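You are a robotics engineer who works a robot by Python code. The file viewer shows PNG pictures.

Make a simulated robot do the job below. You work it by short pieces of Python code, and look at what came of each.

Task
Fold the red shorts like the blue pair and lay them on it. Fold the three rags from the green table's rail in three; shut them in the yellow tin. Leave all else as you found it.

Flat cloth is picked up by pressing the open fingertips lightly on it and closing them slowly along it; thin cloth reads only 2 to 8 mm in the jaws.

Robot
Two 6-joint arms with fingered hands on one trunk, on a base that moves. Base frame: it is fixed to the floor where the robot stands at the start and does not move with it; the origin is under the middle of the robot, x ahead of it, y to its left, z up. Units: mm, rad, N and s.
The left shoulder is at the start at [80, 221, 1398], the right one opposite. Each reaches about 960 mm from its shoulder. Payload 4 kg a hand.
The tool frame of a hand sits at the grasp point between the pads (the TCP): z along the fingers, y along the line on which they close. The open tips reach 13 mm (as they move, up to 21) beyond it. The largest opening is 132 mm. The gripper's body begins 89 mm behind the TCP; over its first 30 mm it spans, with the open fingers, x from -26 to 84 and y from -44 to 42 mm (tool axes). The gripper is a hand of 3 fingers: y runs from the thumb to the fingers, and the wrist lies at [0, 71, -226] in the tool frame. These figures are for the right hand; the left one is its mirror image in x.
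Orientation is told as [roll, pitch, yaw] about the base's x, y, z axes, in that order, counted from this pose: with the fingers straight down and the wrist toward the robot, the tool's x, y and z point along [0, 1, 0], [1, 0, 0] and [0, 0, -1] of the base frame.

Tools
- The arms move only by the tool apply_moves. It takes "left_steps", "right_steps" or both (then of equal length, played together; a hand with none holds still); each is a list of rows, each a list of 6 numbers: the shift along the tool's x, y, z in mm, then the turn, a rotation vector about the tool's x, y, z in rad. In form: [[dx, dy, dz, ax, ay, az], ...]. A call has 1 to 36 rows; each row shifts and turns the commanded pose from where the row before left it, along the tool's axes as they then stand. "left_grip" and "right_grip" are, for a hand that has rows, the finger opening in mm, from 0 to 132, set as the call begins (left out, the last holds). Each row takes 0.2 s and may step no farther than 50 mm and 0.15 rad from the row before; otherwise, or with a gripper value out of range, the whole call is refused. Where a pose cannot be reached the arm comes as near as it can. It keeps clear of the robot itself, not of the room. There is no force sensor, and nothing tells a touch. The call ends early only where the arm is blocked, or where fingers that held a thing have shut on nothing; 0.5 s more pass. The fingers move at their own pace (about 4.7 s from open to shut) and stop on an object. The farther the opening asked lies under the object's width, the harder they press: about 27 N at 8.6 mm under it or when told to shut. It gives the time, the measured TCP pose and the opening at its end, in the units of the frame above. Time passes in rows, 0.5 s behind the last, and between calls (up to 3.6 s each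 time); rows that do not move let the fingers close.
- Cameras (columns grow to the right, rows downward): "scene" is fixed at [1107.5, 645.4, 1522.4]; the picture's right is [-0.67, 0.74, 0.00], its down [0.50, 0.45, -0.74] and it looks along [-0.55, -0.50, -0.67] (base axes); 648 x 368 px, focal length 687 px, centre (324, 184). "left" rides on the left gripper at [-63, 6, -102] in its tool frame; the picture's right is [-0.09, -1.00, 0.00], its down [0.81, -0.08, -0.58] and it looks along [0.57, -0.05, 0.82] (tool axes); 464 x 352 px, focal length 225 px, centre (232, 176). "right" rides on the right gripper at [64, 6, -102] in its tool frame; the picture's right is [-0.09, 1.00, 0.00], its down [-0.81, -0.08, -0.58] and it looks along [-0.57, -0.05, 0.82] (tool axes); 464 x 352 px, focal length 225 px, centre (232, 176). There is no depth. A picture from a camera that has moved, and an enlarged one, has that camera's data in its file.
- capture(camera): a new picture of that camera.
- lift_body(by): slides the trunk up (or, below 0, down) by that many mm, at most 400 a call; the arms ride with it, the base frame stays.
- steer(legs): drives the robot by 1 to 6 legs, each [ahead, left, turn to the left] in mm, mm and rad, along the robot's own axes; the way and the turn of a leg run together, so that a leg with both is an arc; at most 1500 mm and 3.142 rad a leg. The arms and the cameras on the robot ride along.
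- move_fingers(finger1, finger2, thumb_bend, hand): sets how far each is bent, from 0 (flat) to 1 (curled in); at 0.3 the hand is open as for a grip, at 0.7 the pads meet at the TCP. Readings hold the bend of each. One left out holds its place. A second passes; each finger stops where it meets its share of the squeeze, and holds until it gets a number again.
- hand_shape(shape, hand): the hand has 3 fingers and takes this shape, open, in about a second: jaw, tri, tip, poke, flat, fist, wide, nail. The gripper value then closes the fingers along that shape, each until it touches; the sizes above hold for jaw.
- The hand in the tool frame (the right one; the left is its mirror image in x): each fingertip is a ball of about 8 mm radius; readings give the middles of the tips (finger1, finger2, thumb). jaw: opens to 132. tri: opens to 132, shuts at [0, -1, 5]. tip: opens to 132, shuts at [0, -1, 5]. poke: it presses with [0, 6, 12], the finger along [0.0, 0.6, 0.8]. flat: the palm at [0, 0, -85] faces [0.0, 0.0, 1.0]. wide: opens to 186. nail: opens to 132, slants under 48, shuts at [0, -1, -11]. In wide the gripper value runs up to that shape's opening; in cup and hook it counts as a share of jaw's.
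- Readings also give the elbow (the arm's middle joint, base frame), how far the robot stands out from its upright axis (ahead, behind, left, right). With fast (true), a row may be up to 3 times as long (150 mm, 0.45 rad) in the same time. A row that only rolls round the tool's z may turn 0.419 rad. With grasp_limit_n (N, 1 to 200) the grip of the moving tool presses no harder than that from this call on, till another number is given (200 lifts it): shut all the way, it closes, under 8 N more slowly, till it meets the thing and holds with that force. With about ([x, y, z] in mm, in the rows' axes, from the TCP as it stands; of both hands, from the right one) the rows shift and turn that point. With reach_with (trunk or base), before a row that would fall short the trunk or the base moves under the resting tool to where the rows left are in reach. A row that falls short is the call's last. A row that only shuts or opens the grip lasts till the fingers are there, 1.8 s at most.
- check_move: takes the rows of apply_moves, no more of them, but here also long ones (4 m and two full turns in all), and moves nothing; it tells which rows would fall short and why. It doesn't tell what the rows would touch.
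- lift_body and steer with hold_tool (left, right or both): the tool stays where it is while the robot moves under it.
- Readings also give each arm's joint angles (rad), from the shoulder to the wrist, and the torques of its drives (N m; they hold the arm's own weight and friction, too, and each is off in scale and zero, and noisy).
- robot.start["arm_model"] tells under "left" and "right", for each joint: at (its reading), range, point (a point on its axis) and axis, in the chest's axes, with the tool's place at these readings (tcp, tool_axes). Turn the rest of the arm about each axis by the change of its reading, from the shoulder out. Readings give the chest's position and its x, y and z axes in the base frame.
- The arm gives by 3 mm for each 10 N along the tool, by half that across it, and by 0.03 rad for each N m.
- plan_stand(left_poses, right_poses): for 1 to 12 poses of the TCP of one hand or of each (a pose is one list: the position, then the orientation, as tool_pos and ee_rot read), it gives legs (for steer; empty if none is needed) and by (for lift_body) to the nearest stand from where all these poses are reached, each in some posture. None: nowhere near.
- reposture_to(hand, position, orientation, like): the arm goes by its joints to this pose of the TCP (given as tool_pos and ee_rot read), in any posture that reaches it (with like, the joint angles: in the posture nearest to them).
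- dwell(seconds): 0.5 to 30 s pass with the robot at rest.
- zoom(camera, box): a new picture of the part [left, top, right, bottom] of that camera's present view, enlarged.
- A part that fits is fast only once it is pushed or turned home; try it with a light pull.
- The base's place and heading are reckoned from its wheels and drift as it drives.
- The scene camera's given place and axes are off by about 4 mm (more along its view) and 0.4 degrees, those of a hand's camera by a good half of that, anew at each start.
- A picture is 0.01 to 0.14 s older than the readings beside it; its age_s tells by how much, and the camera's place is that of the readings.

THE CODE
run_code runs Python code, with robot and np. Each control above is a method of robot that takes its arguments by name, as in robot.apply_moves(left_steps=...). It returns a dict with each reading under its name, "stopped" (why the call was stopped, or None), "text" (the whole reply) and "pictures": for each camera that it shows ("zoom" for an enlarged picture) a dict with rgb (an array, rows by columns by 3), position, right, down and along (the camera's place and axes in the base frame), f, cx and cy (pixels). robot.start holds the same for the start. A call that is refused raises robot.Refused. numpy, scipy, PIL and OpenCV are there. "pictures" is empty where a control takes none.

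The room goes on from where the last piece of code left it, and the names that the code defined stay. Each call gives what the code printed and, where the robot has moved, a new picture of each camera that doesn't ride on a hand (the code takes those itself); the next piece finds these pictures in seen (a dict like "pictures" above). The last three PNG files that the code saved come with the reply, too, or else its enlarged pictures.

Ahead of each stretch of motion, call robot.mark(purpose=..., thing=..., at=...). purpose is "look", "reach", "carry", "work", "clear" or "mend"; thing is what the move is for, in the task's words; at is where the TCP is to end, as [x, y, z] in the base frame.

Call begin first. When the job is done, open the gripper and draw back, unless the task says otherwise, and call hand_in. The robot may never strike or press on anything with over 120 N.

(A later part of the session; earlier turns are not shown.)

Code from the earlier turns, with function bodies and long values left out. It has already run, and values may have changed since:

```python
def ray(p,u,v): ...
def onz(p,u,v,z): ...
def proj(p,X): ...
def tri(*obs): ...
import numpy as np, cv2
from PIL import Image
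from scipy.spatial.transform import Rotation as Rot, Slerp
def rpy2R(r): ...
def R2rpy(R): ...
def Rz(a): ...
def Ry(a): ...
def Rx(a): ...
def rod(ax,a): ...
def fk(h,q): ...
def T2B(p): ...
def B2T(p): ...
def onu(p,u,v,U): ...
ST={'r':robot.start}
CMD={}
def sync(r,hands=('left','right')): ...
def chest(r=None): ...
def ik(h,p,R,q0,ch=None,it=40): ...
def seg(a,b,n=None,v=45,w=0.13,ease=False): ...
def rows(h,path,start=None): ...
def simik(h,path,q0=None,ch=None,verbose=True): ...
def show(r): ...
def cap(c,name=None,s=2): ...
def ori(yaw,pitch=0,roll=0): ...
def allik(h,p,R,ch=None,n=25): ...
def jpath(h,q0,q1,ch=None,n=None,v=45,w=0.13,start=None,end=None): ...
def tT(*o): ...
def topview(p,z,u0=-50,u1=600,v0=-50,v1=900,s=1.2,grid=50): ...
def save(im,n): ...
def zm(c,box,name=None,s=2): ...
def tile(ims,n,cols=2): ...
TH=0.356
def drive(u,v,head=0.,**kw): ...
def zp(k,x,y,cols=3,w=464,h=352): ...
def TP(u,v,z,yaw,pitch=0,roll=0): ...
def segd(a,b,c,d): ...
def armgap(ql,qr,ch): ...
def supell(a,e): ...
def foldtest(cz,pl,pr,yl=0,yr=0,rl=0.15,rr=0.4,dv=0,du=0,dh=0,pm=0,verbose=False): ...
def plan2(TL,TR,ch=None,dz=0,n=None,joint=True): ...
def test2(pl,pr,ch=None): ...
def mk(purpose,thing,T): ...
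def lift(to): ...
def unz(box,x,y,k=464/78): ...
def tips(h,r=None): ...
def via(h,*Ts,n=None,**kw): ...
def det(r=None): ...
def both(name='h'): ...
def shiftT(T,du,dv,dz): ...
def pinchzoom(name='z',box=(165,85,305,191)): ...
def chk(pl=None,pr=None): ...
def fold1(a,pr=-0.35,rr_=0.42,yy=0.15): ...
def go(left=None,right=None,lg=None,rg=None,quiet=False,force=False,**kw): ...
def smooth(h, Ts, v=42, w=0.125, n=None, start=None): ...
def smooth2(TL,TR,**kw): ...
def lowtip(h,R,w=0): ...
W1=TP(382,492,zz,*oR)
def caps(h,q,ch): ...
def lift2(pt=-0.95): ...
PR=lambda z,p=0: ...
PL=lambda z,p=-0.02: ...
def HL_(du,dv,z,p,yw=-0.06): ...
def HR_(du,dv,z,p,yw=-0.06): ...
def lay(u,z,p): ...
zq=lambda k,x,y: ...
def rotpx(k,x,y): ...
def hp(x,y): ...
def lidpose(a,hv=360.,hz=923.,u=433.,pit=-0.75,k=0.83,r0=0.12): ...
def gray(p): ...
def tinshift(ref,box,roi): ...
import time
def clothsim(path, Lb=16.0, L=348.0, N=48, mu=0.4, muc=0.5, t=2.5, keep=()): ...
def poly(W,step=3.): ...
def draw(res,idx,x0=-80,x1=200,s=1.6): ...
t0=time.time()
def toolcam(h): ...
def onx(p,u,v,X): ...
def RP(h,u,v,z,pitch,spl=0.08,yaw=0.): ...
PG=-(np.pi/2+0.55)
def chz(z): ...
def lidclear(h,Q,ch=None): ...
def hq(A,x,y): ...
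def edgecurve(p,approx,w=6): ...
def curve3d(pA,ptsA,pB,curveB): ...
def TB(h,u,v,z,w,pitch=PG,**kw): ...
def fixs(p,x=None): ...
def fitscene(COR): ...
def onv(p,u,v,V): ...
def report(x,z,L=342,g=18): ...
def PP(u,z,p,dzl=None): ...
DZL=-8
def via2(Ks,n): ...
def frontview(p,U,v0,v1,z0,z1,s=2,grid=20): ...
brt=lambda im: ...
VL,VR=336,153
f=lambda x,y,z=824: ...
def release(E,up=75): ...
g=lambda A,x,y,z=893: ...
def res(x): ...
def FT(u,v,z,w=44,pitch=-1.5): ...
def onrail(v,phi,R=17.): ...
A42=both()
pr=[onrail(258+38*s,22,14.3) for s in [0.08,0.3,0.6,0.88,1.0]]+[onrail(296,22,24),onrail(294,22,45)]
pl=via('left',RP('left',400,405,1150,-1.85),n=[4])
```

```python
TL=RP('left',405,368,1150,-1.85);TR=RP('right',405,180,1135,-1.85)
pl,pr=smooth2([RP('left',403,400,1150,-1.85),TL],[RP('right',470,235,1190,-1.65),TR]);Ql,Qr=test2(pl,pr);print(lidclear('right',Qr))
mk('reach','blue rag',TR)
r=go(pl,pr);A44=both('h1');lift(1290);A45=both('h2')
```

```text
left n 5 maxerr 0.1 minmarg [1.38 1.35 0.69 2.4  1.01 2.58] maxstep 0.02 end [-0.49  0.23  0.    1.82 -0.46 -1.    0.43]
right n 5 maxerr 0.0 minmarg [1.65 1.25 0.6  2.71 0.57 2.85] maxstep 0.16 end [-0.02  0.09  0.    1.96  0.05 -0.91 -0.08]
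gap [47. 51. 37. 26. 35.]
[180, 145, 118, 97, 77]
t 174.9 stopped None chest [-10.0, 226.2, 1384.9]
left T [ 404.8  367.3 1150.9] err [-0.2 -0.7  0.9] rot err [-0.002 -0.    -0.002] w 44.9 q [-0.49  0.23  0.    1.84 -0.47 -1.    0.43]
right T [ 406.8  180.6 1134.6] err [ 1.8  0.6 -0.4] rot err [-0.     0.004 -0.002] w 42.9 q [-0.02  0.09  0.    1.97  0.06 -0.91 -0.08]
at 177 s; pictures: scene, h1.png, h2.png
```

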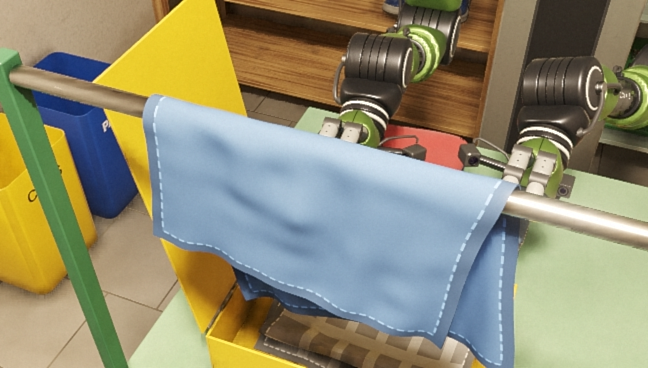

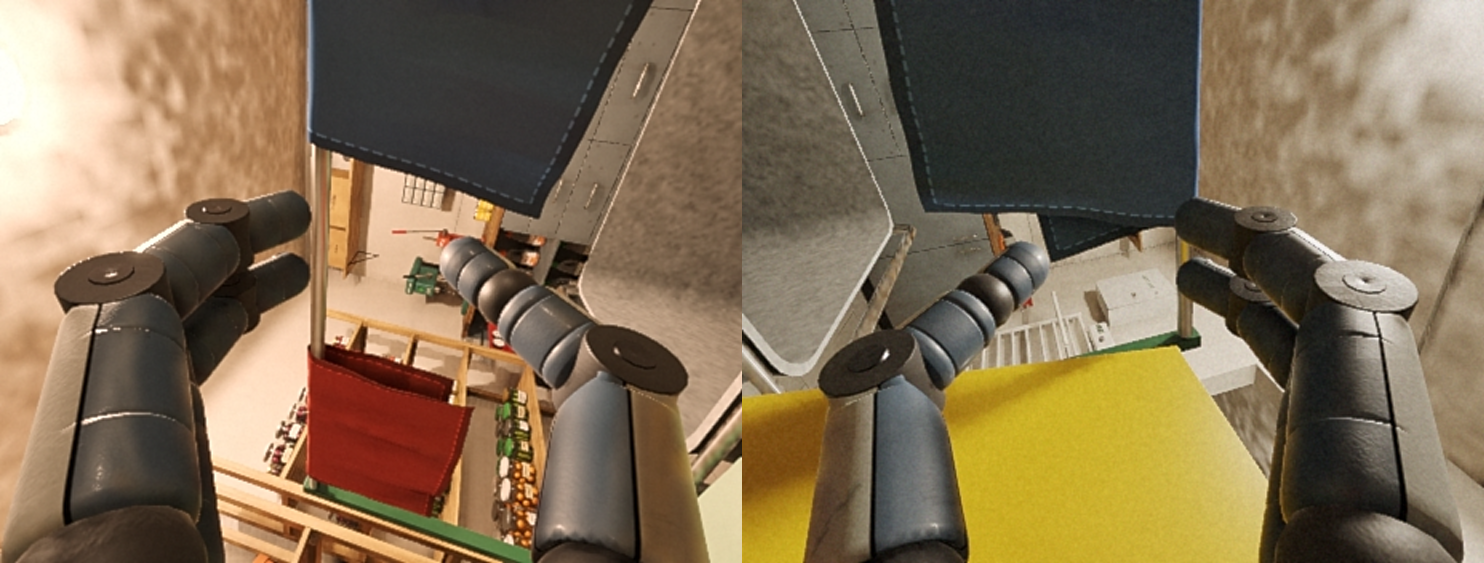

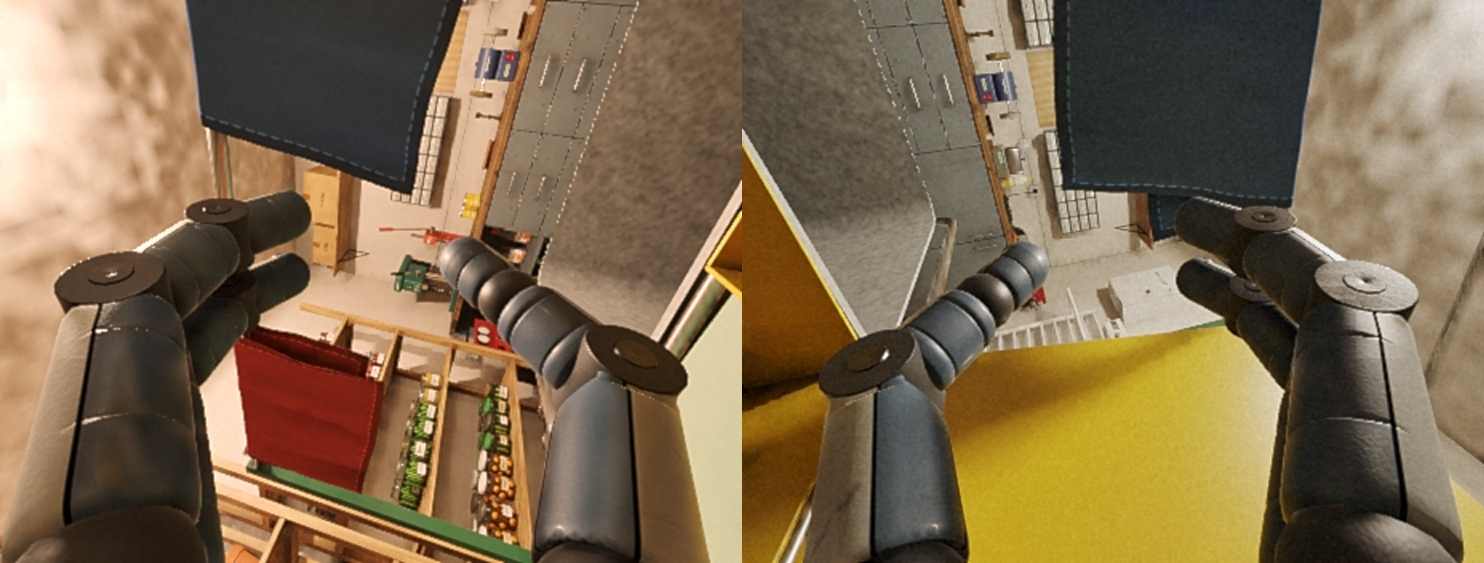

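```python
Sx=fixs(seen['scene'])
print('L corner',tT(hq(A44,538,217),hq(A45,410,193)),'R corner',tT(hq(A44,924,212),hq(A45,1063,189)),'with scene',tT(hq(A44,924,212),hq(A45,1063,189),(Sx,246,301)))
print('far R',tT(hq(A44,1052,262),hq(A45,1155,241),(Sx,155,235)),'far L',onu(Sx,442,347,580))
cL=edgecurve(A45['left'],[hp(*p) for p in [(410,193),(420,140),(432,90),(447,40),(461,0)]],w=4)
cR=edgecurve(A45['right'],[hp(*p) for p in [(1063,189),(1058,140),(1055,90),(1054,40),(1053,0)]],w=4)
dL=edgecurve(A44['left'],[hp(*p) for p in [(538,217),(570,160),(600,100),(630,45),(655,0)]],w=5)
dR=edgecurve(A44['right'],[hp(*p) for p in [(924,212),(912,170),(897,115),(886,60),(874,0)]],w=5)
print(curve3d(A44['left'],dL[3::4],A45['left'],cL).round(1));print(curve3d(A44['right'],dR[3::4],A45['right'],cR).round(1))
```

```text
L corner (array([ 570.3,  391. , 1069.2]), [0.3, 0.3]) R corner (array([ 559.2,  166.6, 1043.8]), [0.2, 0.2]) with scene (array([ 564.9,  165.4, 1043.1]), [0.9, 1.3, 0.8])
far R (array([ 583.4,  100.2, 1120.6]), [0.4, 0.2, 0.5]) far L [ 580.     339.34  1082.995]
[[ 558.9  275.6 1054.6]
 [ 558.4  284.  1056.2]
 [ 558.7  292.8 1057.7]
 [ 557.7  302.  1059.3]
 [ 553.7  311.6 1061.3]
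 [ 551.4  321.4 1062.6]
 [ 550.8  331.8 1064. ]
 [ 554.4  343.2 1065. ]
 [ 557.5  355.4 1066. ]
 [ 570.1  371.1 1067.3]
 [ 572.4  385.6 1067.9]]
[[ 560.7  271.4 1055.9]
 [ 560.3  263.  1054.6]
 [ 563.9  254.6 1052.6]
 [ 560.9  245.4 1051.7]
 [ 559.9  235.9 1050.3]
 [ 563.   225.8 1049. ]
 [ 565.3  215.  1048. ]
 [ 565.1  203.9 1047. ]
 [ 558.3  193.4 1046.6]
 [ 558.1  181.5 1045.1]
 [ 562.2  167.6 1043.9]]
at 177 s; pictures: none, as the robot has not moved
```

```python
def TB(h,u,v,z,w,pitch=PG,tilt=0.):
    R=Rz(TH)@Rx(tilt)@Rz(-TH)@RP(h,0,0,0,pitch)[1];return (T2B([u,v,z])-R@np.array([0,-(9+w/2),4.]),R)
TI=0.11
def under(h,u,v,z,back=22,pull=4,up=11,tilt=0.):
    return [TB(h,u-35,v,z-30,44,tilt=tilt),TB(h,u+back,v,z-24,44,tilt=tilt),TB(h,u+back,v,z+up-2,44,tilt=tilt),TB(h,u-pull,v,z+up,44,tilt=tilt)]
KL=under('left',567,368,1067,tilt=TI,pull=8);KR=under('right',559,187,1046,tilt=TI,pull=0,back=26)
pl=via('left',*KL,n=[5,2,3,2]);pr=via('right',*KR,n=[5,2,3,2])
Ql,Qr=test2(pl,pr);print(lidclear('right',Qr), 'wrist z',min(B2T(caps('right',q,chest())[2][0])[2] for q in Qr))
r=go(pl,pr);det();A46=both()
```

```text
left n 12 maxerr 0.1 minmarg [1.4  1.42 0.83 2.   1.11 2.28] maxstep 0.15 end [-0.36  0.56  0.    1.28 -0.67 -0.53  0.5 ]
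right n 12 maxerr 0.2 minmarg [1.83 1.29 0.7  2.7  1.2  2.9 ] maxstep 0.14 end [-0.04  0.45  0.    1.39  0.11 -0.41 -0.04]
gap [32. 31. 30. 29. 28. 28. 28. 28. 28. 28. 28. 28.]
[58, 55, 51, 51, 51, 50, 48, 50, 52, 54, 55, 56] wrist z 981.2444782030946
t 180.6 stopped None chest [-9.0, 226.6, 1290.4]
left T [ 540.5  365.6 1100.9] err [ 1.1 -0.  -1.3] rot err [-0.001  0.003 -0.002] w 44.9 q [-0.37  0.55  0.    1.3  -0.66 -0.54  0.49]
right T [ 539.6  183.4 1081.4] err [ 0.2 -0.6  0.2] rot err [-0.    -0.    -0.002] w 42.9 q [-0.04  0.43  0.    1.42  0.11 -0.42 -0.04]
left tips [[527.5, 350.4, 1126.2], [529.4, 373.6, 1130.1], [560.0, 368.4, 1077.6]] [0.57, 0.57, 0.56] tq [0.86, 17.67, 0.68, 5.4, -0.14, 0.88, 0.05]
right tips [[527.5, 193.0, 1110.8], [528.7, 169.6, 1108.7], [559.7, 186.5, 1057.8]] [0.57, 0.57, 0.57] tq [-2.91, 18.56, -1.39, 6.72, 0.1, 0.92, -0.2]
at 181 s; pictures: scene, h.png
```

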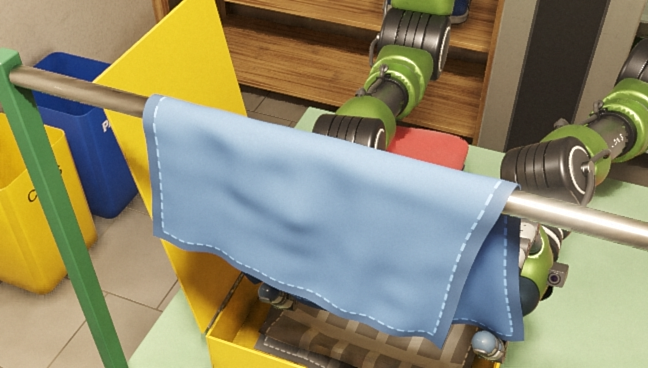

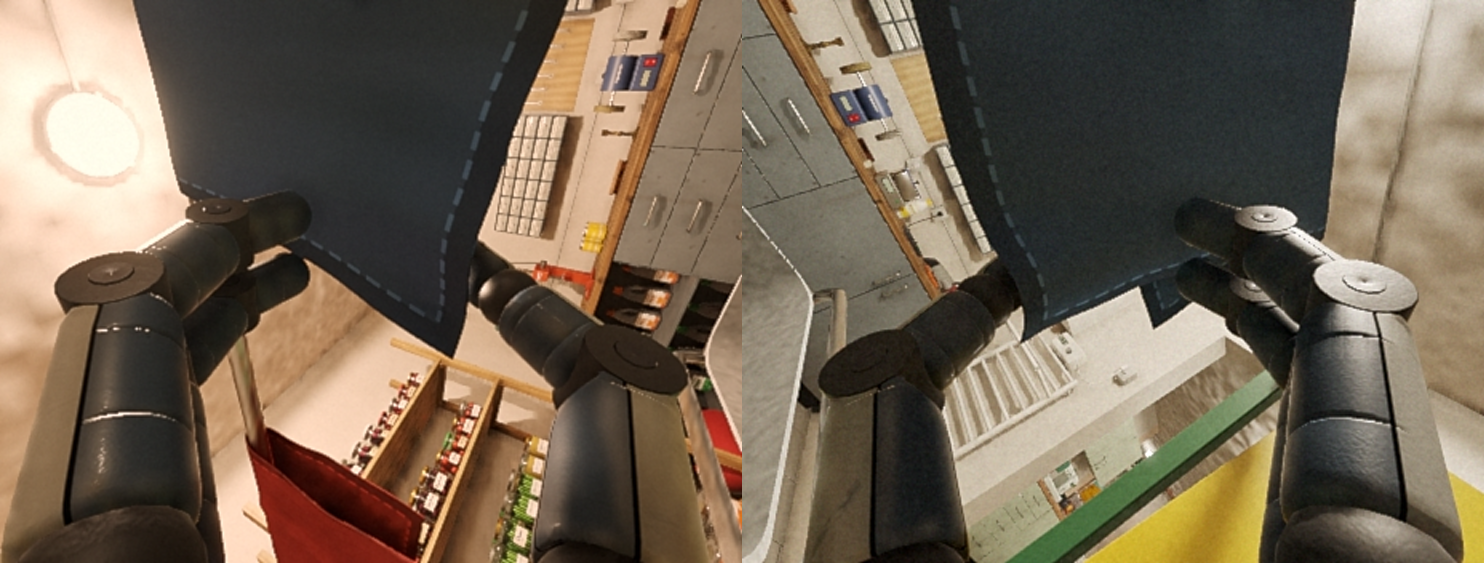

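```python
pl=via('left',TB('left',557,368,1079,2,tilt=TI),n=[8]);pr=via('right',TB('right',557,187,1057,2,tilt=TI),n=[8])
r=go(pl+[pl[-1]]*2,pr+[pr[-1]]*2,lg=0,rg=0,grasp_limit_n=12);det();Z=pinchzoom(box=(150,80,320,209))
save(brt(np.array(Image.open('z.png'))),'z')
```

```text
t 183.2 stopped None chest [-8.9, 226.6, 1290.4]
left T [ 549.7  367.6 1084.6] err [ 1.3  0.  -0.8] rot err [ 0.     0.001 -0.002] w 0.0 q [-0.36  0.57  0.    1.22 -0.72 -0.49  0.55]
right T [ 548.3  185.1 1063.1] err [-0.1 -0.9 -0.3] rot err [-0.001 -0.002 -0.   ] w 0.0 q [-0.04  0.45  0.    1.34  0.12 -0.36 -0.06]
left tips [[551.5, 354.4, 1088.7], [554.8, 378.2, 1094.0], [558.4, 367.5, 1079.9]] [0.71, 0.71, 0.7] tq [0.41, 17.95, 0.48, 5.6, -0.12, 0.72, 0.09]
right tips [[549.8, 196.6, 1072.6], [551.5, 172.5, 1070.6], [554.9, 185.5, 1061.7]] [0.7, 0.7, 0.7] tq [-2.62, 19.42, -2.0, 6.16, 0.09, 0.99, -0.19]
at 183 s; pictures: scene, z.png
```

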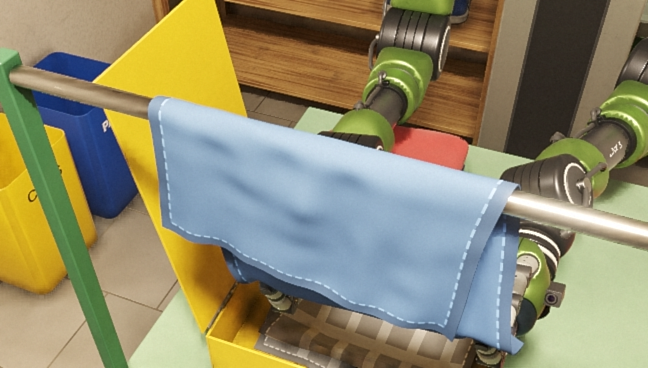

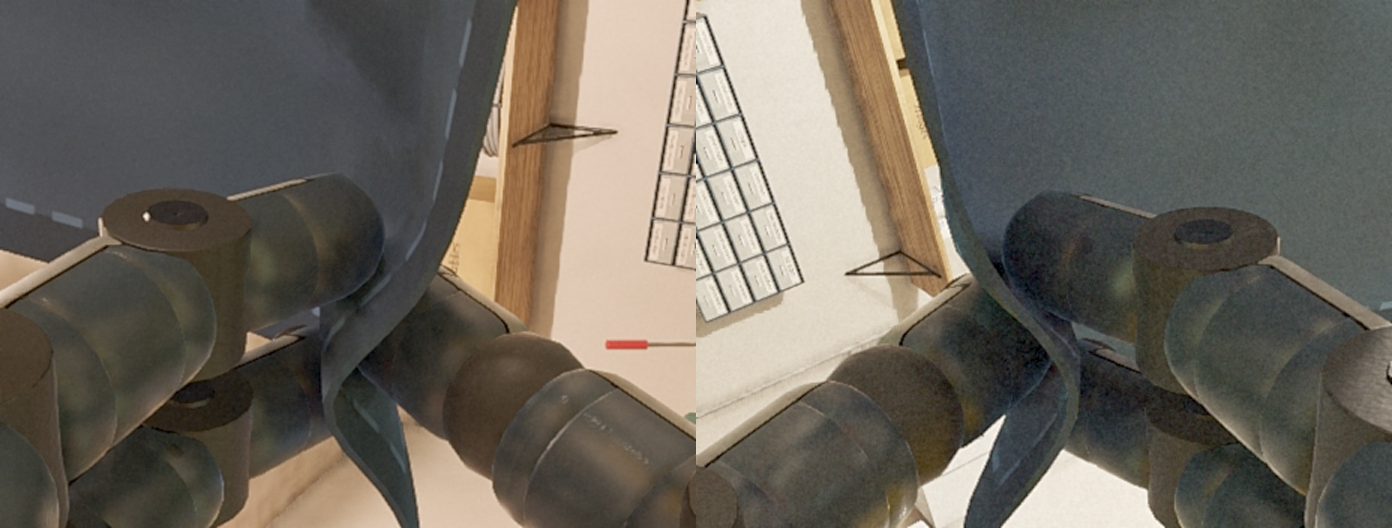

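```python
mk('carry','blue rag',RP('right',450,150,1272,-1.45))
pl,pr=smooth2([RP('left',480,366,1115,-2.0),RP('left',420,364,1178,-1.8)],[RP('right',480,182,1103,-2.0),RP('right',420,179,1174,-1.8)],v=25)
r=go(pl,pr,quiet=True)
lift(1388)
pl=via('left',RP('left',315,358,1280,-1.58),n=[8]);pr=via('right',RP('right',315,173,1280,-1.58),n=[8])
test2(pl,pr)
r=go(pl,pr)
```

```text
left n 8 maxerr 0.0 minmarg [1.26 1.58 0.33 2.45 0.17 2.74] maxstep 0.06 end [-0.61  0.43  0.    2.24 -0.42 -1.83  0.25]
right n 8 maxerr 0.0 minmarg [1.85 1.47 0.12 2.8  0.12 2.95] maxstep 0.07 end [-0.01  0.32  0.    2.45  0.06 -1.89 -0.03]
gap [31. 31. 31. 31. 31. 30. 30. 30.]
t 189.4 stopped None chest [-9.7, 226.0, 1387.2]
left T [ 315.8  358.  1280.3] err [ 0.8 -0.   0.3] rot err [-0.002  0.004 -0.001] w 0.0 q [-0.62  0.43  0.    2.24 -0.43 -1.84  0.24]
right T [ 315.2  172.5 1280.4] err [ 0.2 -0.5  0.4] rot err [ 0.003 -0.004 -0.001] w 0.0 q [-0.    0.32  0.    2.46  0.06 -1.89 -0.03]
at 189 s; pictures: scene
```

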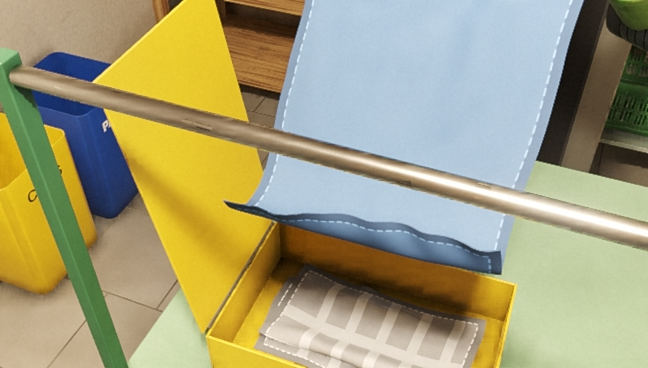

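```python
import inspect
S=cap('scene','s0',2)
A=both('h')
show(ST['r']);det()
```

```text
t 189.4 stopped None chest [-9.7, 226.0, 1387.2]
left T [ 315.8  358.  1280.3] err [ 0.8 -0.   0.3] rot err [-0.002  0.004 -0.001] w 0.0 q [-0.62  0.43  0.    2.24 -0.43 -1.84  0.24]
right T [ 315.2  172.5 1280.4] err [ 0.2 -0.5  0.4] rot err [ 0.003 -0.004 -0.001] w 0.0 q [-0.    0.32  0.    2.46  0.06 -1.89 -0.03]
left tips [[320.2, 345.3, 1284.1], [324.0, 369.6, 1283.2], [320.7, 358.2, 1273.1]] [0.71, 0.71, 0.7] tq [0.94, 12.32, 0.39, 3.4, -0.32, 0.71, 0.18]
right tips [[320.8, 185.0, 1286.7], [322.5, 160.9, 1286.3], [320.1, 172.1, 1276.0]] [0.7, 0.7, 0.7] tq [-1.74, 12.95, -1.46, 3.11, 0.04, 0.9, -0.18]
at 194 s; pictures: s0.png, h.png
```

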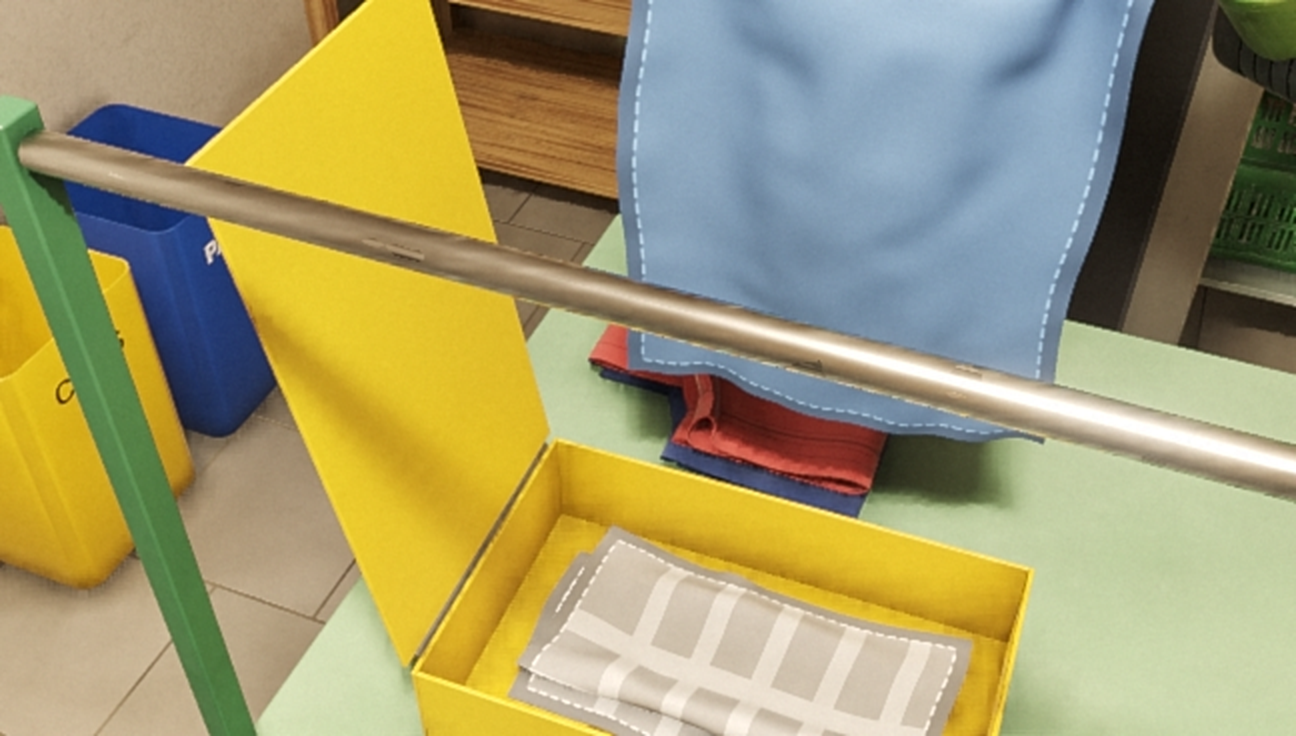

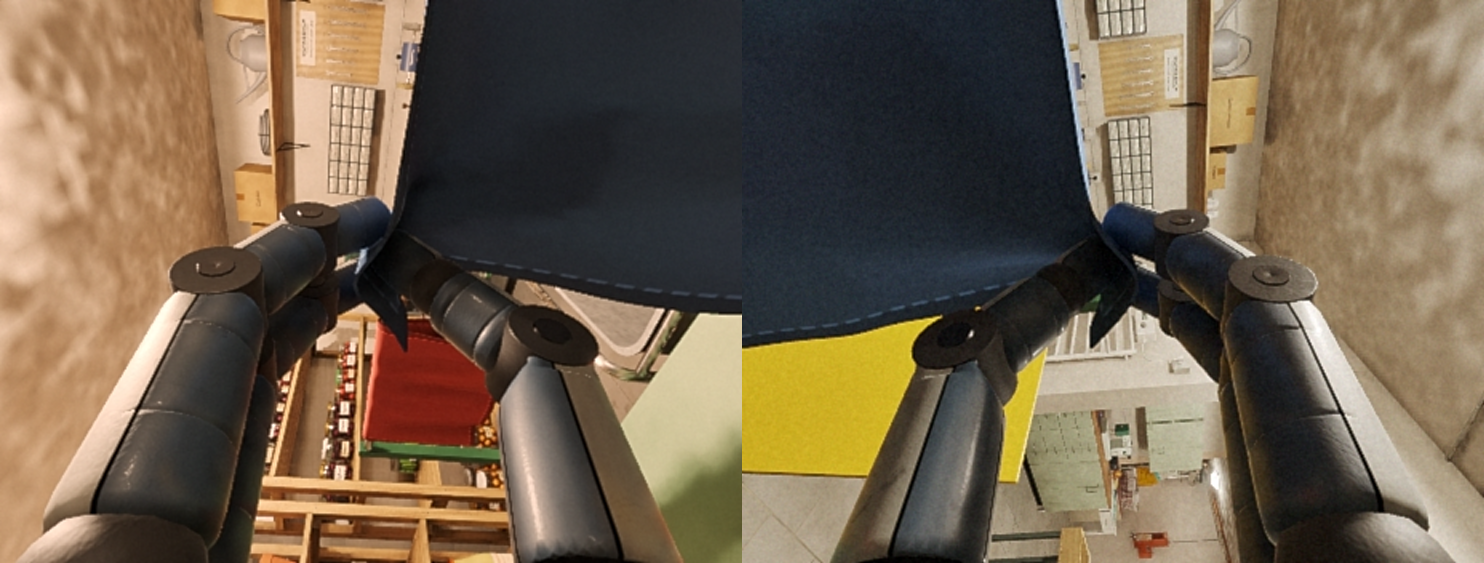

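```python
Sf=fixs(S)
for nm,(x,y) in dict(br=(630,372),bl=(1043,440),mid=(850,420),mid2=(720,374)).items():
    print(nm,[onu(Sf,x/2,y/2,U).round(0) for U in (310,330,350)])
save(topview(Sf,835,280,560,40,440,s=2.5),'tv')
save(frontview(Sf,330,60,460,880,1300,s=2),'fv')
print(VL,VR,DZL)
```

```text
br [array([310., 131., 948.]), array([330., 139., 968.]), array([350., 146., 988.])]
bl [array([310., 378., 976.]), array([330., 377., 995.]), array([ 350.,  377., 1014.])]
mid [array([310., 270., 954.]), array([330., 273., 974.]), array([350., 276., 994.])]
mid2 [array([310., 189., 965.]), array([330., 195., 984.]), array([ 350.,  201., 1003.])]
336 153 -8
at 194 s; pictures: tv.png, fv.png
```

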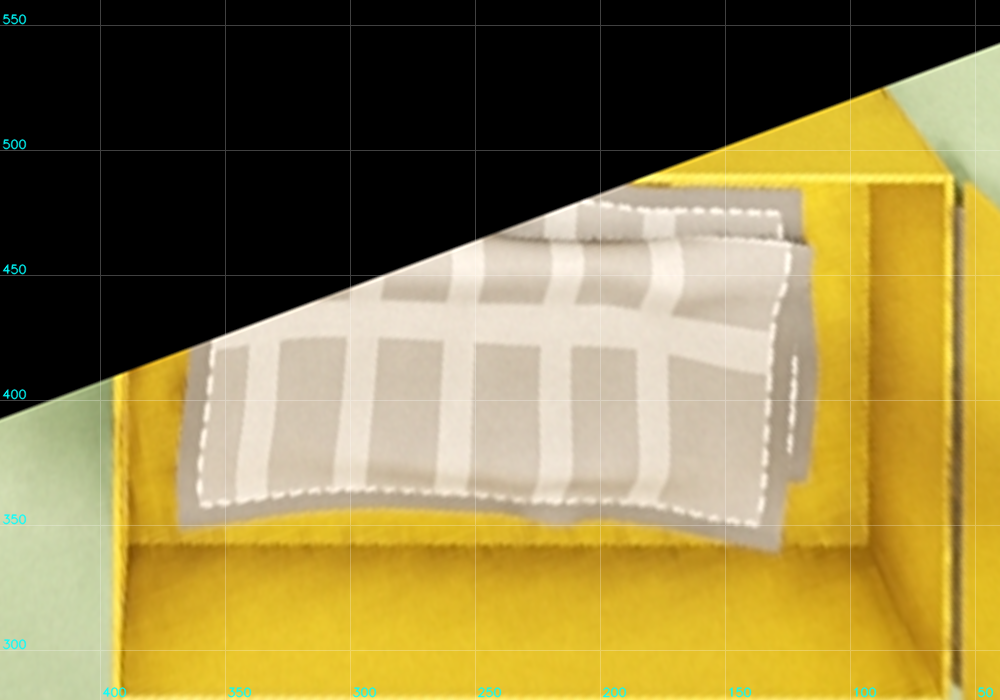

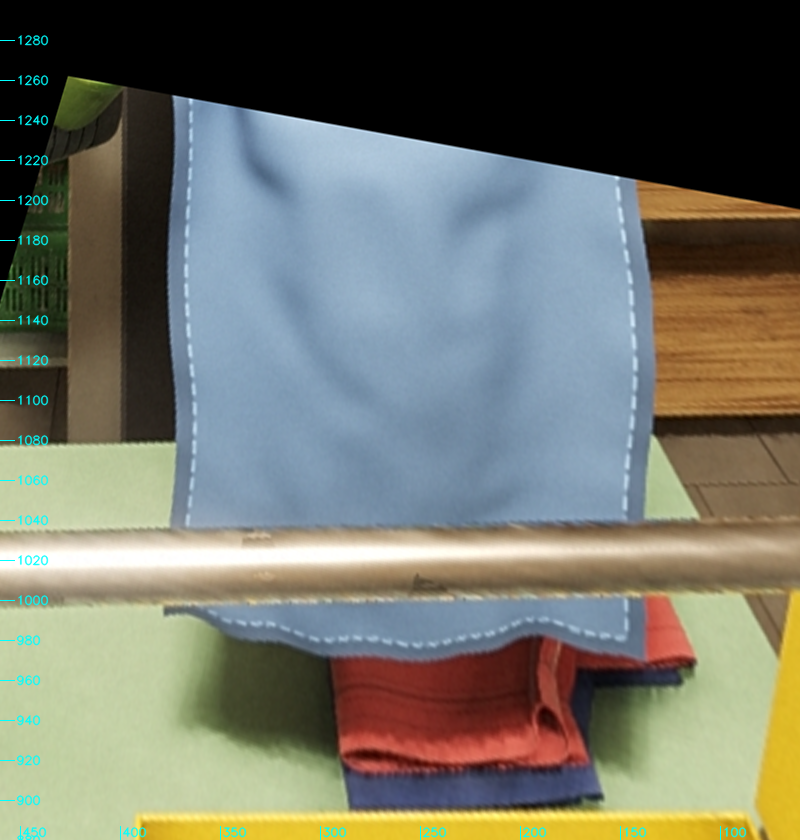

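```python
VL,VR,DZL=337,152,0
S_a=Sf
K=PP(455,1262,-1.42)
def ease(h,T,n):
    a=CMD[h];out=[]
    r=Rot.from_matrix(T[1]@a[1].T).as_rotvec()
    for i in range(1,n+1):
        s=i/n;s=s*s*(3-2*s)
        out.append((a[0]+(T[0]-a[0])*s,Rot.from_rotvec(r*s).as_matrix()@a[1]))
    return out
pl,pr=ease('left',K[0],9),ease('right',K[1],9)
test2(pl,pr)
mk('carry','blue rag',K[1])
r=go(pl,pr)
```

```text
left n 9 maxerr 0.2 minmarg [1.27 1.45 0.34 2.45 0.18 2.73] maxstep 0.08 end [-0.47  0.71  0.    1.73 -0.25 -1.75  0.27]
right n 9 maxerr 0.2 minmarg [1.83 1.48 0.13 2.77 0.12 2.94] maxstep 0.08 end [ 0.04  0.61  0.    1.94  0.09 -1.83 -0.06]
gap [30. 30. 30. 30. 30. 30. 30. 30. 30.]
t 196.2 stopped None chest [-8.5, 226.3, 1387.2]
left T [ 455.4  336.7 1261.9] err [ 0.4 -0.3 -0.1] rot err [-0.     0.003 -0.   ] w 0.0 q [-0.48  0.71  0.    1.74 -0.26 -1.76  0.27]
right T [ 455.   151.6 1262.3] err [-0.  -0.4  0.3] rot err [ 0.006  0.001 -0.   ] w 0.0 q [ 0.04  0.61  0.    1.96  0.1  -1.85 -0.06]
at 196 s; pictures: scene
```

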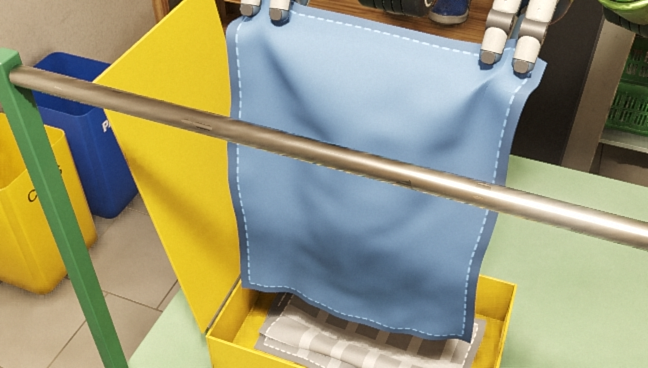

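```python
S=cap('scene','s0',2);S_b=fixs(S)
Z=zm('scene',[220,230,500,368],'z',2)
```

```text
at 197 s; pictures: s0.png, z.png
```

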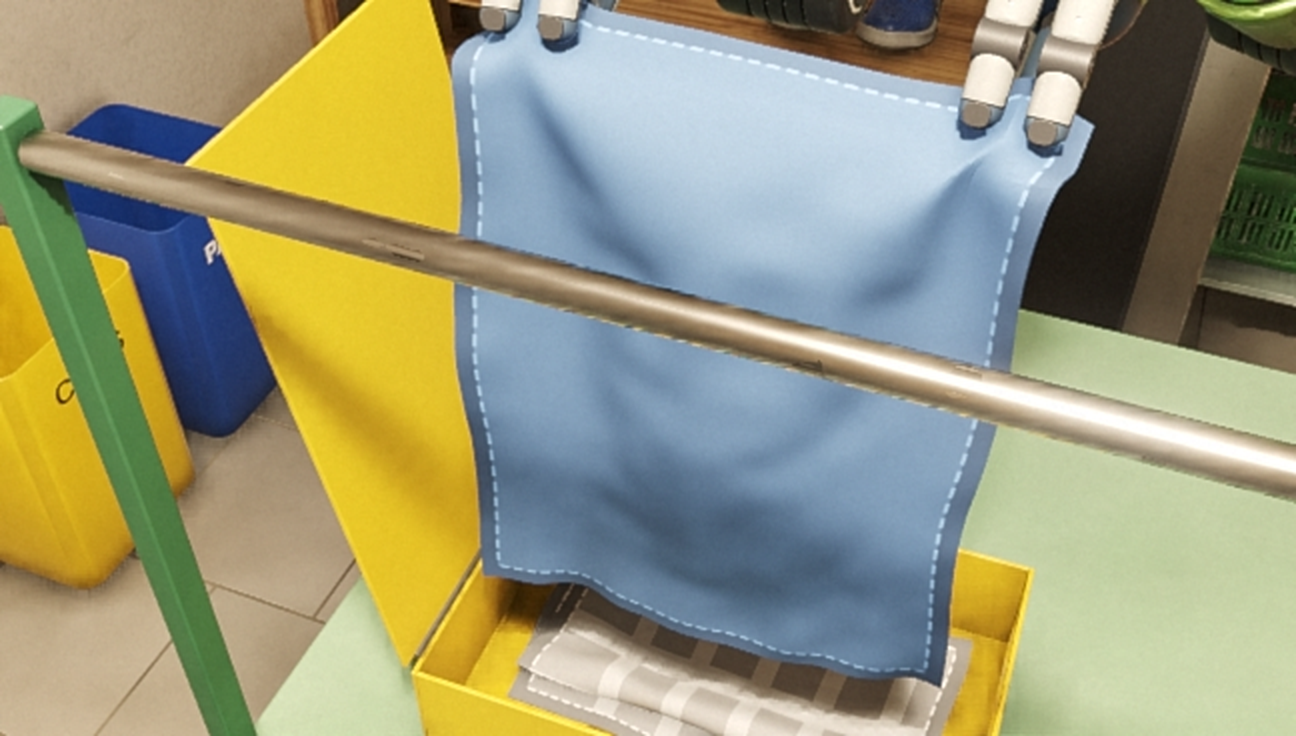

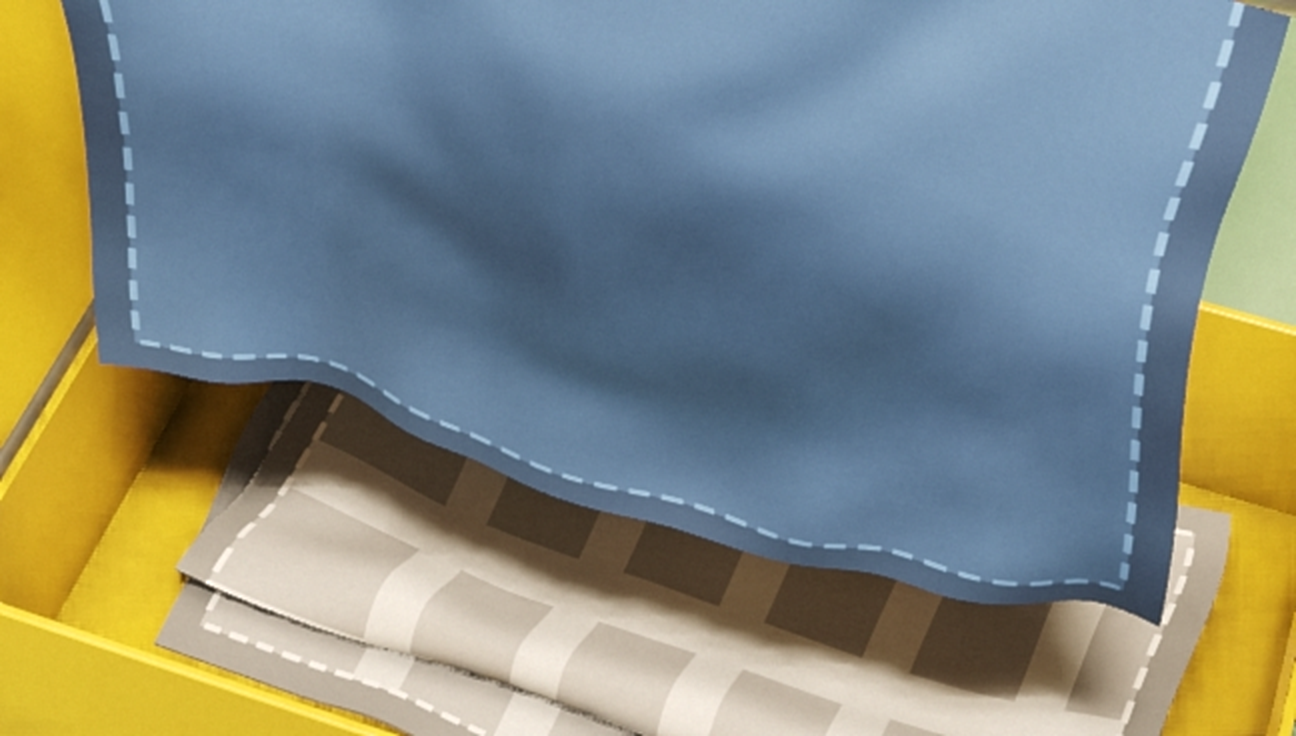

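```python
sh=Rz(TH)@np.array([140,-21,-18.])
Sa2=dict(S_a);Sa2['position']=np.array(S_a['position'])+sh
print(tT((Sa2,315,186),(S_b,242,287.5)),tT((Sa2,521.5,220),(S_b,470.5,343)))
for nm,(x,y) in dict(br=(484,575),bl=(941,686),mid=(720,642),mid2=(575,584),m3=(850,675)).items():
    print(nm,[onu(S_b,x/2,y/2,U).round(0) for U in (435,450,465,480)])
save(frontview(S_b,465,60,420,880,1300,s=2.5),'fv')
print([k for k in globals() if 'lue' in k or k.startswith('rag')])
```

```text
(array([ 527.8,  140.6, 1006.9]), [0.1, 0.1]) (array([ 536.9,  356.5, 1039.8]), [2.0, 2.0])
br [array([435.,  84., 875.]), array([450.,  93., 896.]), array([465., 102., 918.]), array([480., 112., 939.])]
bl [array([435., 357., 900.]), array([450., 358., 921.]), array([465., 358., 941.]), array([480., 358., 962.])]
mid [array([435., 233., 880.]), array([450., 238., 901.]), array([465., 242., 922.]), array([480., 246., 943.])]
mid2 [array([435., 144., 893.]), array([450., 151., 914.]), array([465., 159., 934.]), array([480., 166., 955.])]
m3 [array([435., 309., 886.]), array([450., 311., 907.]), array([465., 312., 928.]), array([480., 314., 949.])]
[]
at 197 s; pictures: fv.png
```

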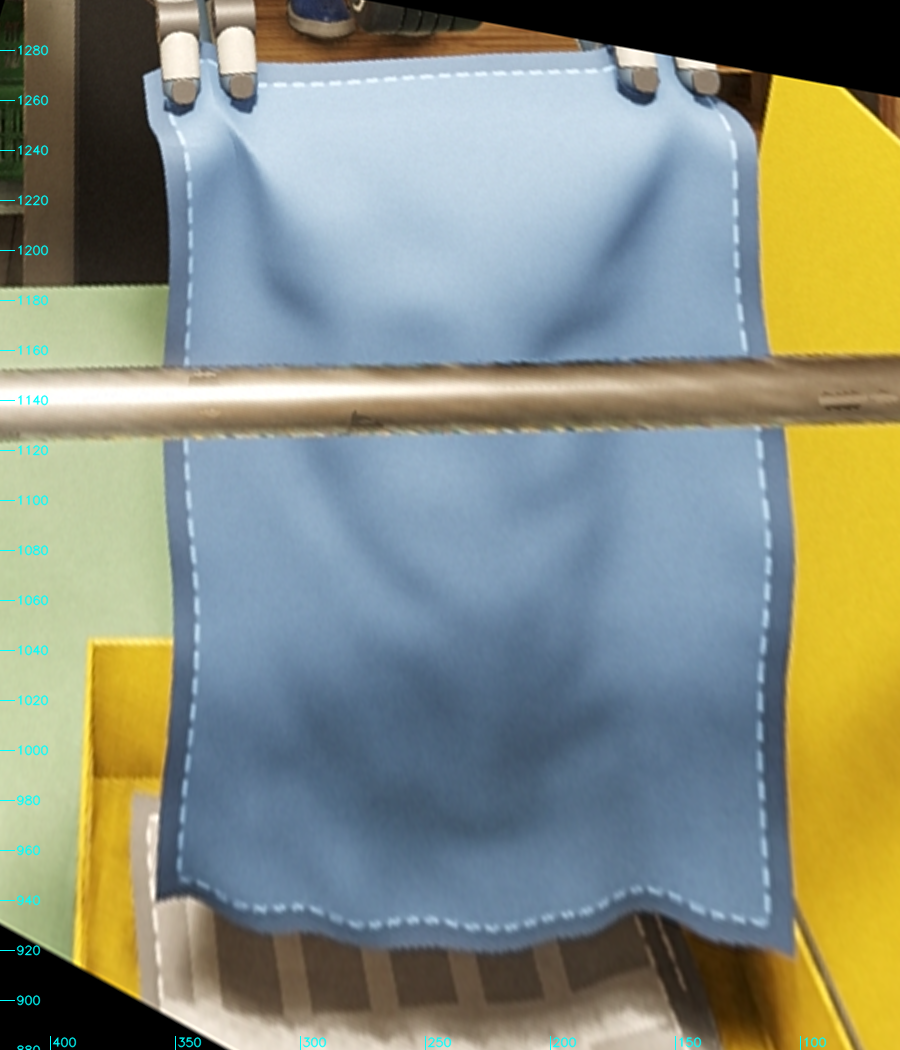

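```python
import matplotlib
matplotlib.use('Agg')
import matplotlib.pyplot as plt
def simpath(W,z0,step=5,**kw):
    P=[];idx=[]
    for a,b in zip(W[:-1],W[1:]):
        n=int(np.ceil(np.hypot(a[0]-b[0],a[1]-b[1])/step))
        for i in range(1,n+1):
            u,z,p=np.array(a)+(np.array(b)-np.array(a))*i/n
            P.append((u-5*np.sin(p),z-z0-5*np.cos(p),-p))
        idx.append(len(P)-1)
    out=clothsim([P[0]]*3+P,**kw)[3:]
    return [out[i] for i in idx]
def summ(x,z):
    d=np.sign(np.diff(x));r=[i for i in range(1,len(d)) if d[i]!=d[i-1]]
    return [(int(i*100/len(d)),round(x[i])) for i in r],round(x[-1])
W1=[(484,1176,-1.28),(480,1164,-1.28),(432,1138,-1.2),(355,1057,-1.06),(482,938,-0.9),(441,895,-0.68),(400,885,-0.45)]
fig,ax=plt.subplots(2,2,figsize=(12,9))
import time;t0=time.time()
for a,(Lb,L) in zip(ax.ravel(),[(16,345),(20,345)]):
    o=simpath(W1,821,Lb=Lb,L=L)
    for x,z in o: a.plot(x,z)
    a.set_aspect('equal');a.grid();print(Lb,[summ(*k) for k in o],o[0][1][-1],time.time()-t0)
plt.savefig('sim.png',dpi=80)
```

```text
Traceback (most recent call last):
  File "code109", line 2, in <module>
    import matplotlib
ModuleNotFoundError: No module named 'matplotlib'
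at 197 s; pictures: none, as the robot has not moved
```

```python
import time
def simpath(W,z0,step=5,**kw):
    P=[];idx=[]
    for a,b in zip(W[:-1],W[1:]):
        n=int(np.ceil(np.hypot(a[0]-b[0],a[1]-b[1])/step))
        for i in range(1,n+1):
            u,z,p=np.array(a)+(np.array(b)-np.array(a))*i/n
            P.append((u-5*np.sin(p),z-z0-5*np.cos(p),-p))
        idx.append(len(P)-1)
    out=clothsim([P[0]]*3+P,**kw)[3:]
    return [out[i] for i in idx]
def summ(x,z):
    d=np.sign(np.diff(x));r=[i for i in range(1,len(d)) if d[i]!=d[i-1]]
    return [(int(i*100/len(d)),round(x[i])) for i in r],round(x[-1])
def drawsim(o,s=2.2):
    im=np.full((int(260*s),int(260*s),3),255,np.uint8)
    for u in (330,521): cv2.line(im,(int((u-300)*s),int(250*s)),(int((u-300)*s),int(190*s)),(200,160,0),2)
    for u in range(350,551,50): cv2.putText(im,str(u),(int((u-300)*s)-10,int(258*s)),0,0.4,(0,0,0))
    for k,(x,z) in enumerate(o):
        c=[(255,0,0),(0,150,0),(0,0,255),(200,0,200),(0,160,160),(0,0,0),(150,90,0),(90,90,90)][k%8]
        cv2.polylines(im,[np.int32(np.c_[(x-300)*s,(250-z)*s])],False,c,1,cv2.LINE_AA)
    return im
W1=[(484,1176,-1.28),(480,1164,-1.28),(432,1138,-1.2),(355,1057,-1.06),(482,938,-0.9),(441,895,-0.68),(400,885,-0.45)]
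t0=time.time();ims=[]
for (Lb,L) in [(16,345),(20,345)]:
    o=simpath(W1,821,Lb=Lb,L=L);ims.append(drawsim(o))
    print(Lb,[summ(*k) for k in o],o[0][1][-1],time.time()-t0)
tile(ims,'sim')
```

```text
16 [([(6, 488), (87, 483)], 496), ([], 496), ([], 496), ([(6, 490), (62, 371)], 496), ([(22, 496), (62, 371)], 496), ([(31, 469), (62, 370)], 496)] 0.5259237166092703 1.706453800201416
20 [([(50, 491)], 491), ([], 491), ([(10, 365), (47, 364)], 491), ([(8, 492), (64, 372)], 492), ([(22, 498), (64, 372)], 491), ([(29, 478), (64, 372)], 491)] -1.9757451216734694 3.1979007720947266
at 197 s; pictures: sim.png
```

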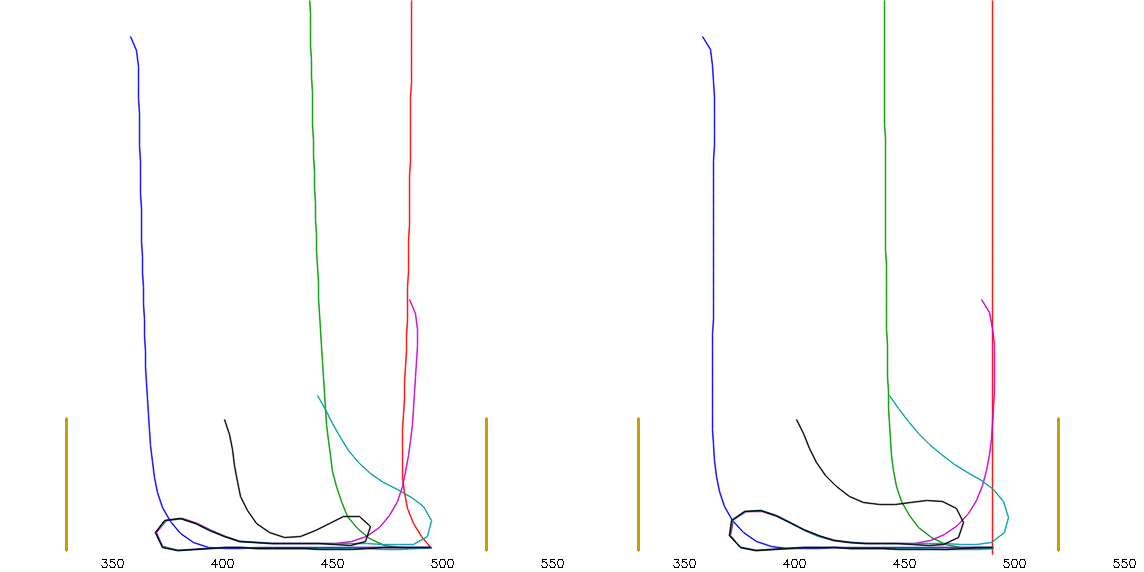

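```python
ims=[]
o=simpath(W1,821,Lb=18,L=336);ims.append(drawsim(o));print([summ(*k) for k in o])
W2=[(492,1190,-1.28),(488,1178,-1.28),(441,1152,-1.2),(366,1071,-1.06),(496,946,-0.9),(456,905,-0.68),(416,893,-0.45)]
o=simpath(W2,835,Lb=18,L=336);ims.append(drawsim(o));print([summ(*k) for k in o])
W2=[(492,1190,-1.28),(488,1178,-1.28),(441,1152,-1.2),(364,1071,-1.06),(490,946,-0.9),(456,900,-0.68),(416,888,-0.45)]
o=simpath(W2,835,Lb=18,L=336);ims.append(drawsim(o));print([summ(*k) for k in o])
W2=[(492,1190,-1.28),(488,1178,-1.28),(441,1152,-1.2),(364,1071,-1.06),(490,940,-0.9),(456,892,-0.68),(416,880,-0.45)]
o=simpath(W2,835,Lb=18,L=336);ims.append(drawsim(o));print([summ(*k) for k in o])
tile(ims,'sim')
```

```text
[([(29, 489)], 489), ([(10, 441), (72, 440)], 476), ([(8, 364), (56, 361)], 477), ([(8, 491), (66, 368)], 477), ([(25, 497), (66, 368)], 477), ([(31, 473), (66, 368)], 477)]
[([(29, 497)], 497), ([(8, 450), (75, 449)], 485), ([(6, 374), (58, 370)], 485), ([(8, 505), (66, 377)], 485), ([(22, 510), (66, 376)], 485), ([(29, 488), (66, 376)], 485)]
[([(29, 497)], 497), ([(8, 450), (75, 449)], 485), ([(6, 372), (56, 369)], 485), ([(12, 500), (66, 376)], 485), ([(22, 510), (66, 375)], 485), ([(29, 489), (66, 375)], 485)]
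[([(29, 497)], 497), ([(8, 450), (75, 449)], 485), ([(6, 372), (56, 369)], 485), ([(14, 501), (64, 375)], 485), ([(20, 512), (64, 374)], 485), ([(29, 487), (64, 374)], 485)]
at 197 s; pictures: sim.png
```

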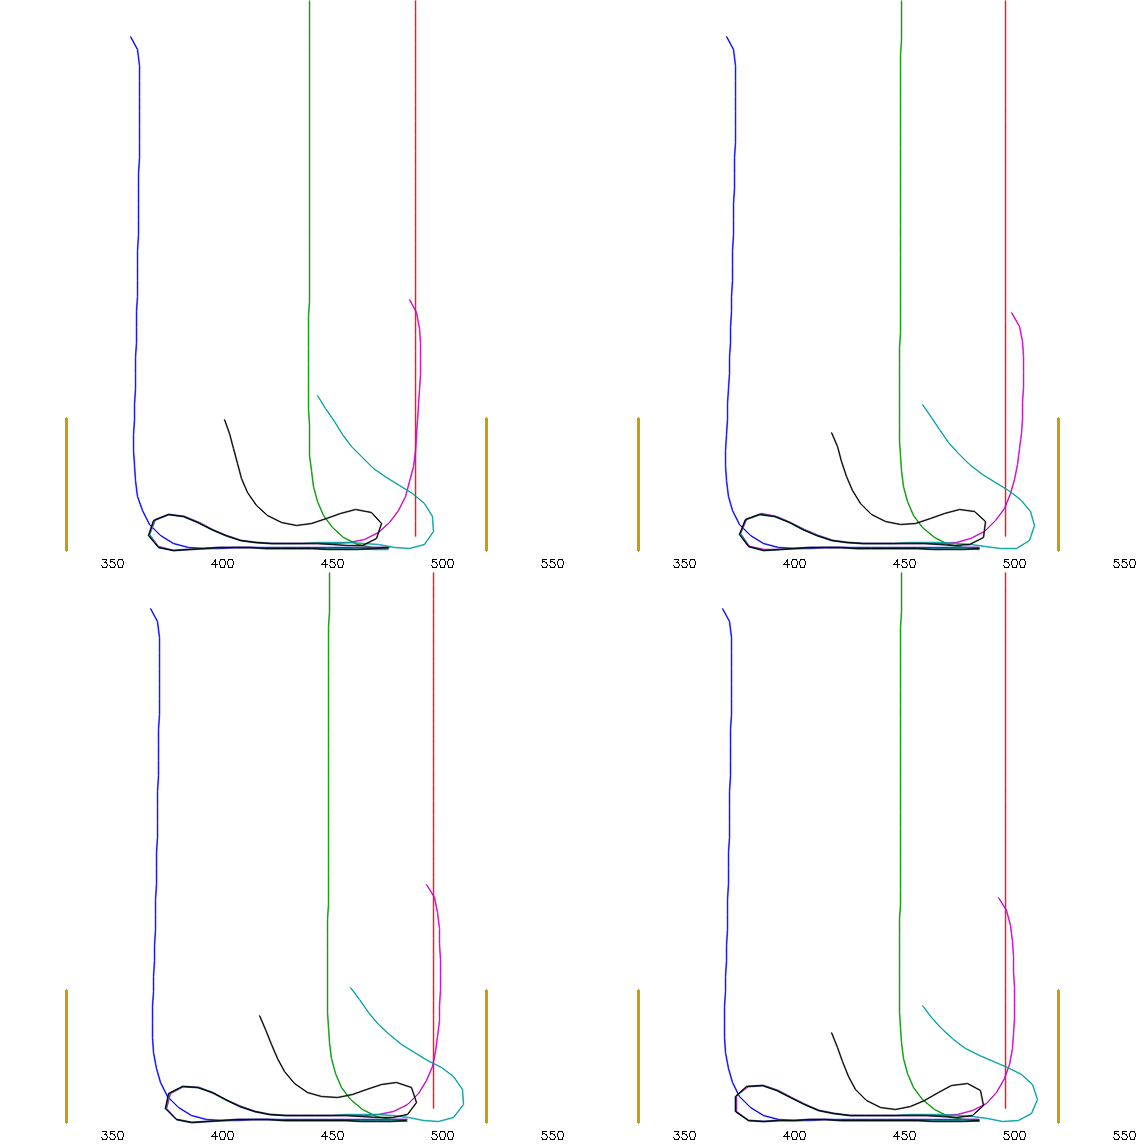

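```python
Ks=[PP(482,1222,-1.34),PP(493,1188,-1.28),PP(492,1167,-1.27),PP(444,1146,-1.2),PP(364,1069,-1.06)]
pl,pr=via2(Ks,[3,3,2,4,6]);Ql,Qr=test2(pl,pr);print(lidclear('right',Qr))
mk('work','blue rag',Ks[-1][1])
r=go(pl,pr)
S=cap('scene');Sf=fixs(S);Z=zm('scene',[200,200,520,368],'z',2)
save(topview(Sf,838,280,560,40,440,s=2.5),'tv')
```

```text
left n 18 maxerr 0.2 minmarg [1.36 1.42 0.77 2.63 0.13 2.61] maxstep 0.05 end [-0.51  0.43  0.    1.79 -0.12 -1.87  0.39]
right n 18 maxerr 0.2 minmarg [1.83 1.45 0.56 2.78 0.06 2.93] maxstep 0.05 end [ 0.04  0.3   0.    2.01  0.08 -1.95 -0.06]
gap [30. 30. 30. 30. 30. 30. 30. 30. 30. 30. 30. 30. 30. 30. 30. 30. 30. 30.]
[78, 73, 70, 66, 63, 61, 59, 57, 56, 56, 57, 58, 56, 56, 57, 60, 64, 66]
t 201.4 stopped None chest [-9.3, 226.1, 1387.2]
left T [ 363.7  337.1 1070. ] err [-0.3  0.1  1. ] rot err [-0.002  0.002  0.002] w 0.0 q [-0.52  0.43  0.    1.8  -0.13 -1.88  0.4 ]
right T [ 363.6  152.5 1069.8] err [-0.4  0.5  0.8] rot err [-0.    -0.001 -0.001] w 0.0 q [ 0.04  0.29  0.    2.02  0.08 -1.95 -0.06]
at 201 s; pictures: scene, z.png, tv.png
```

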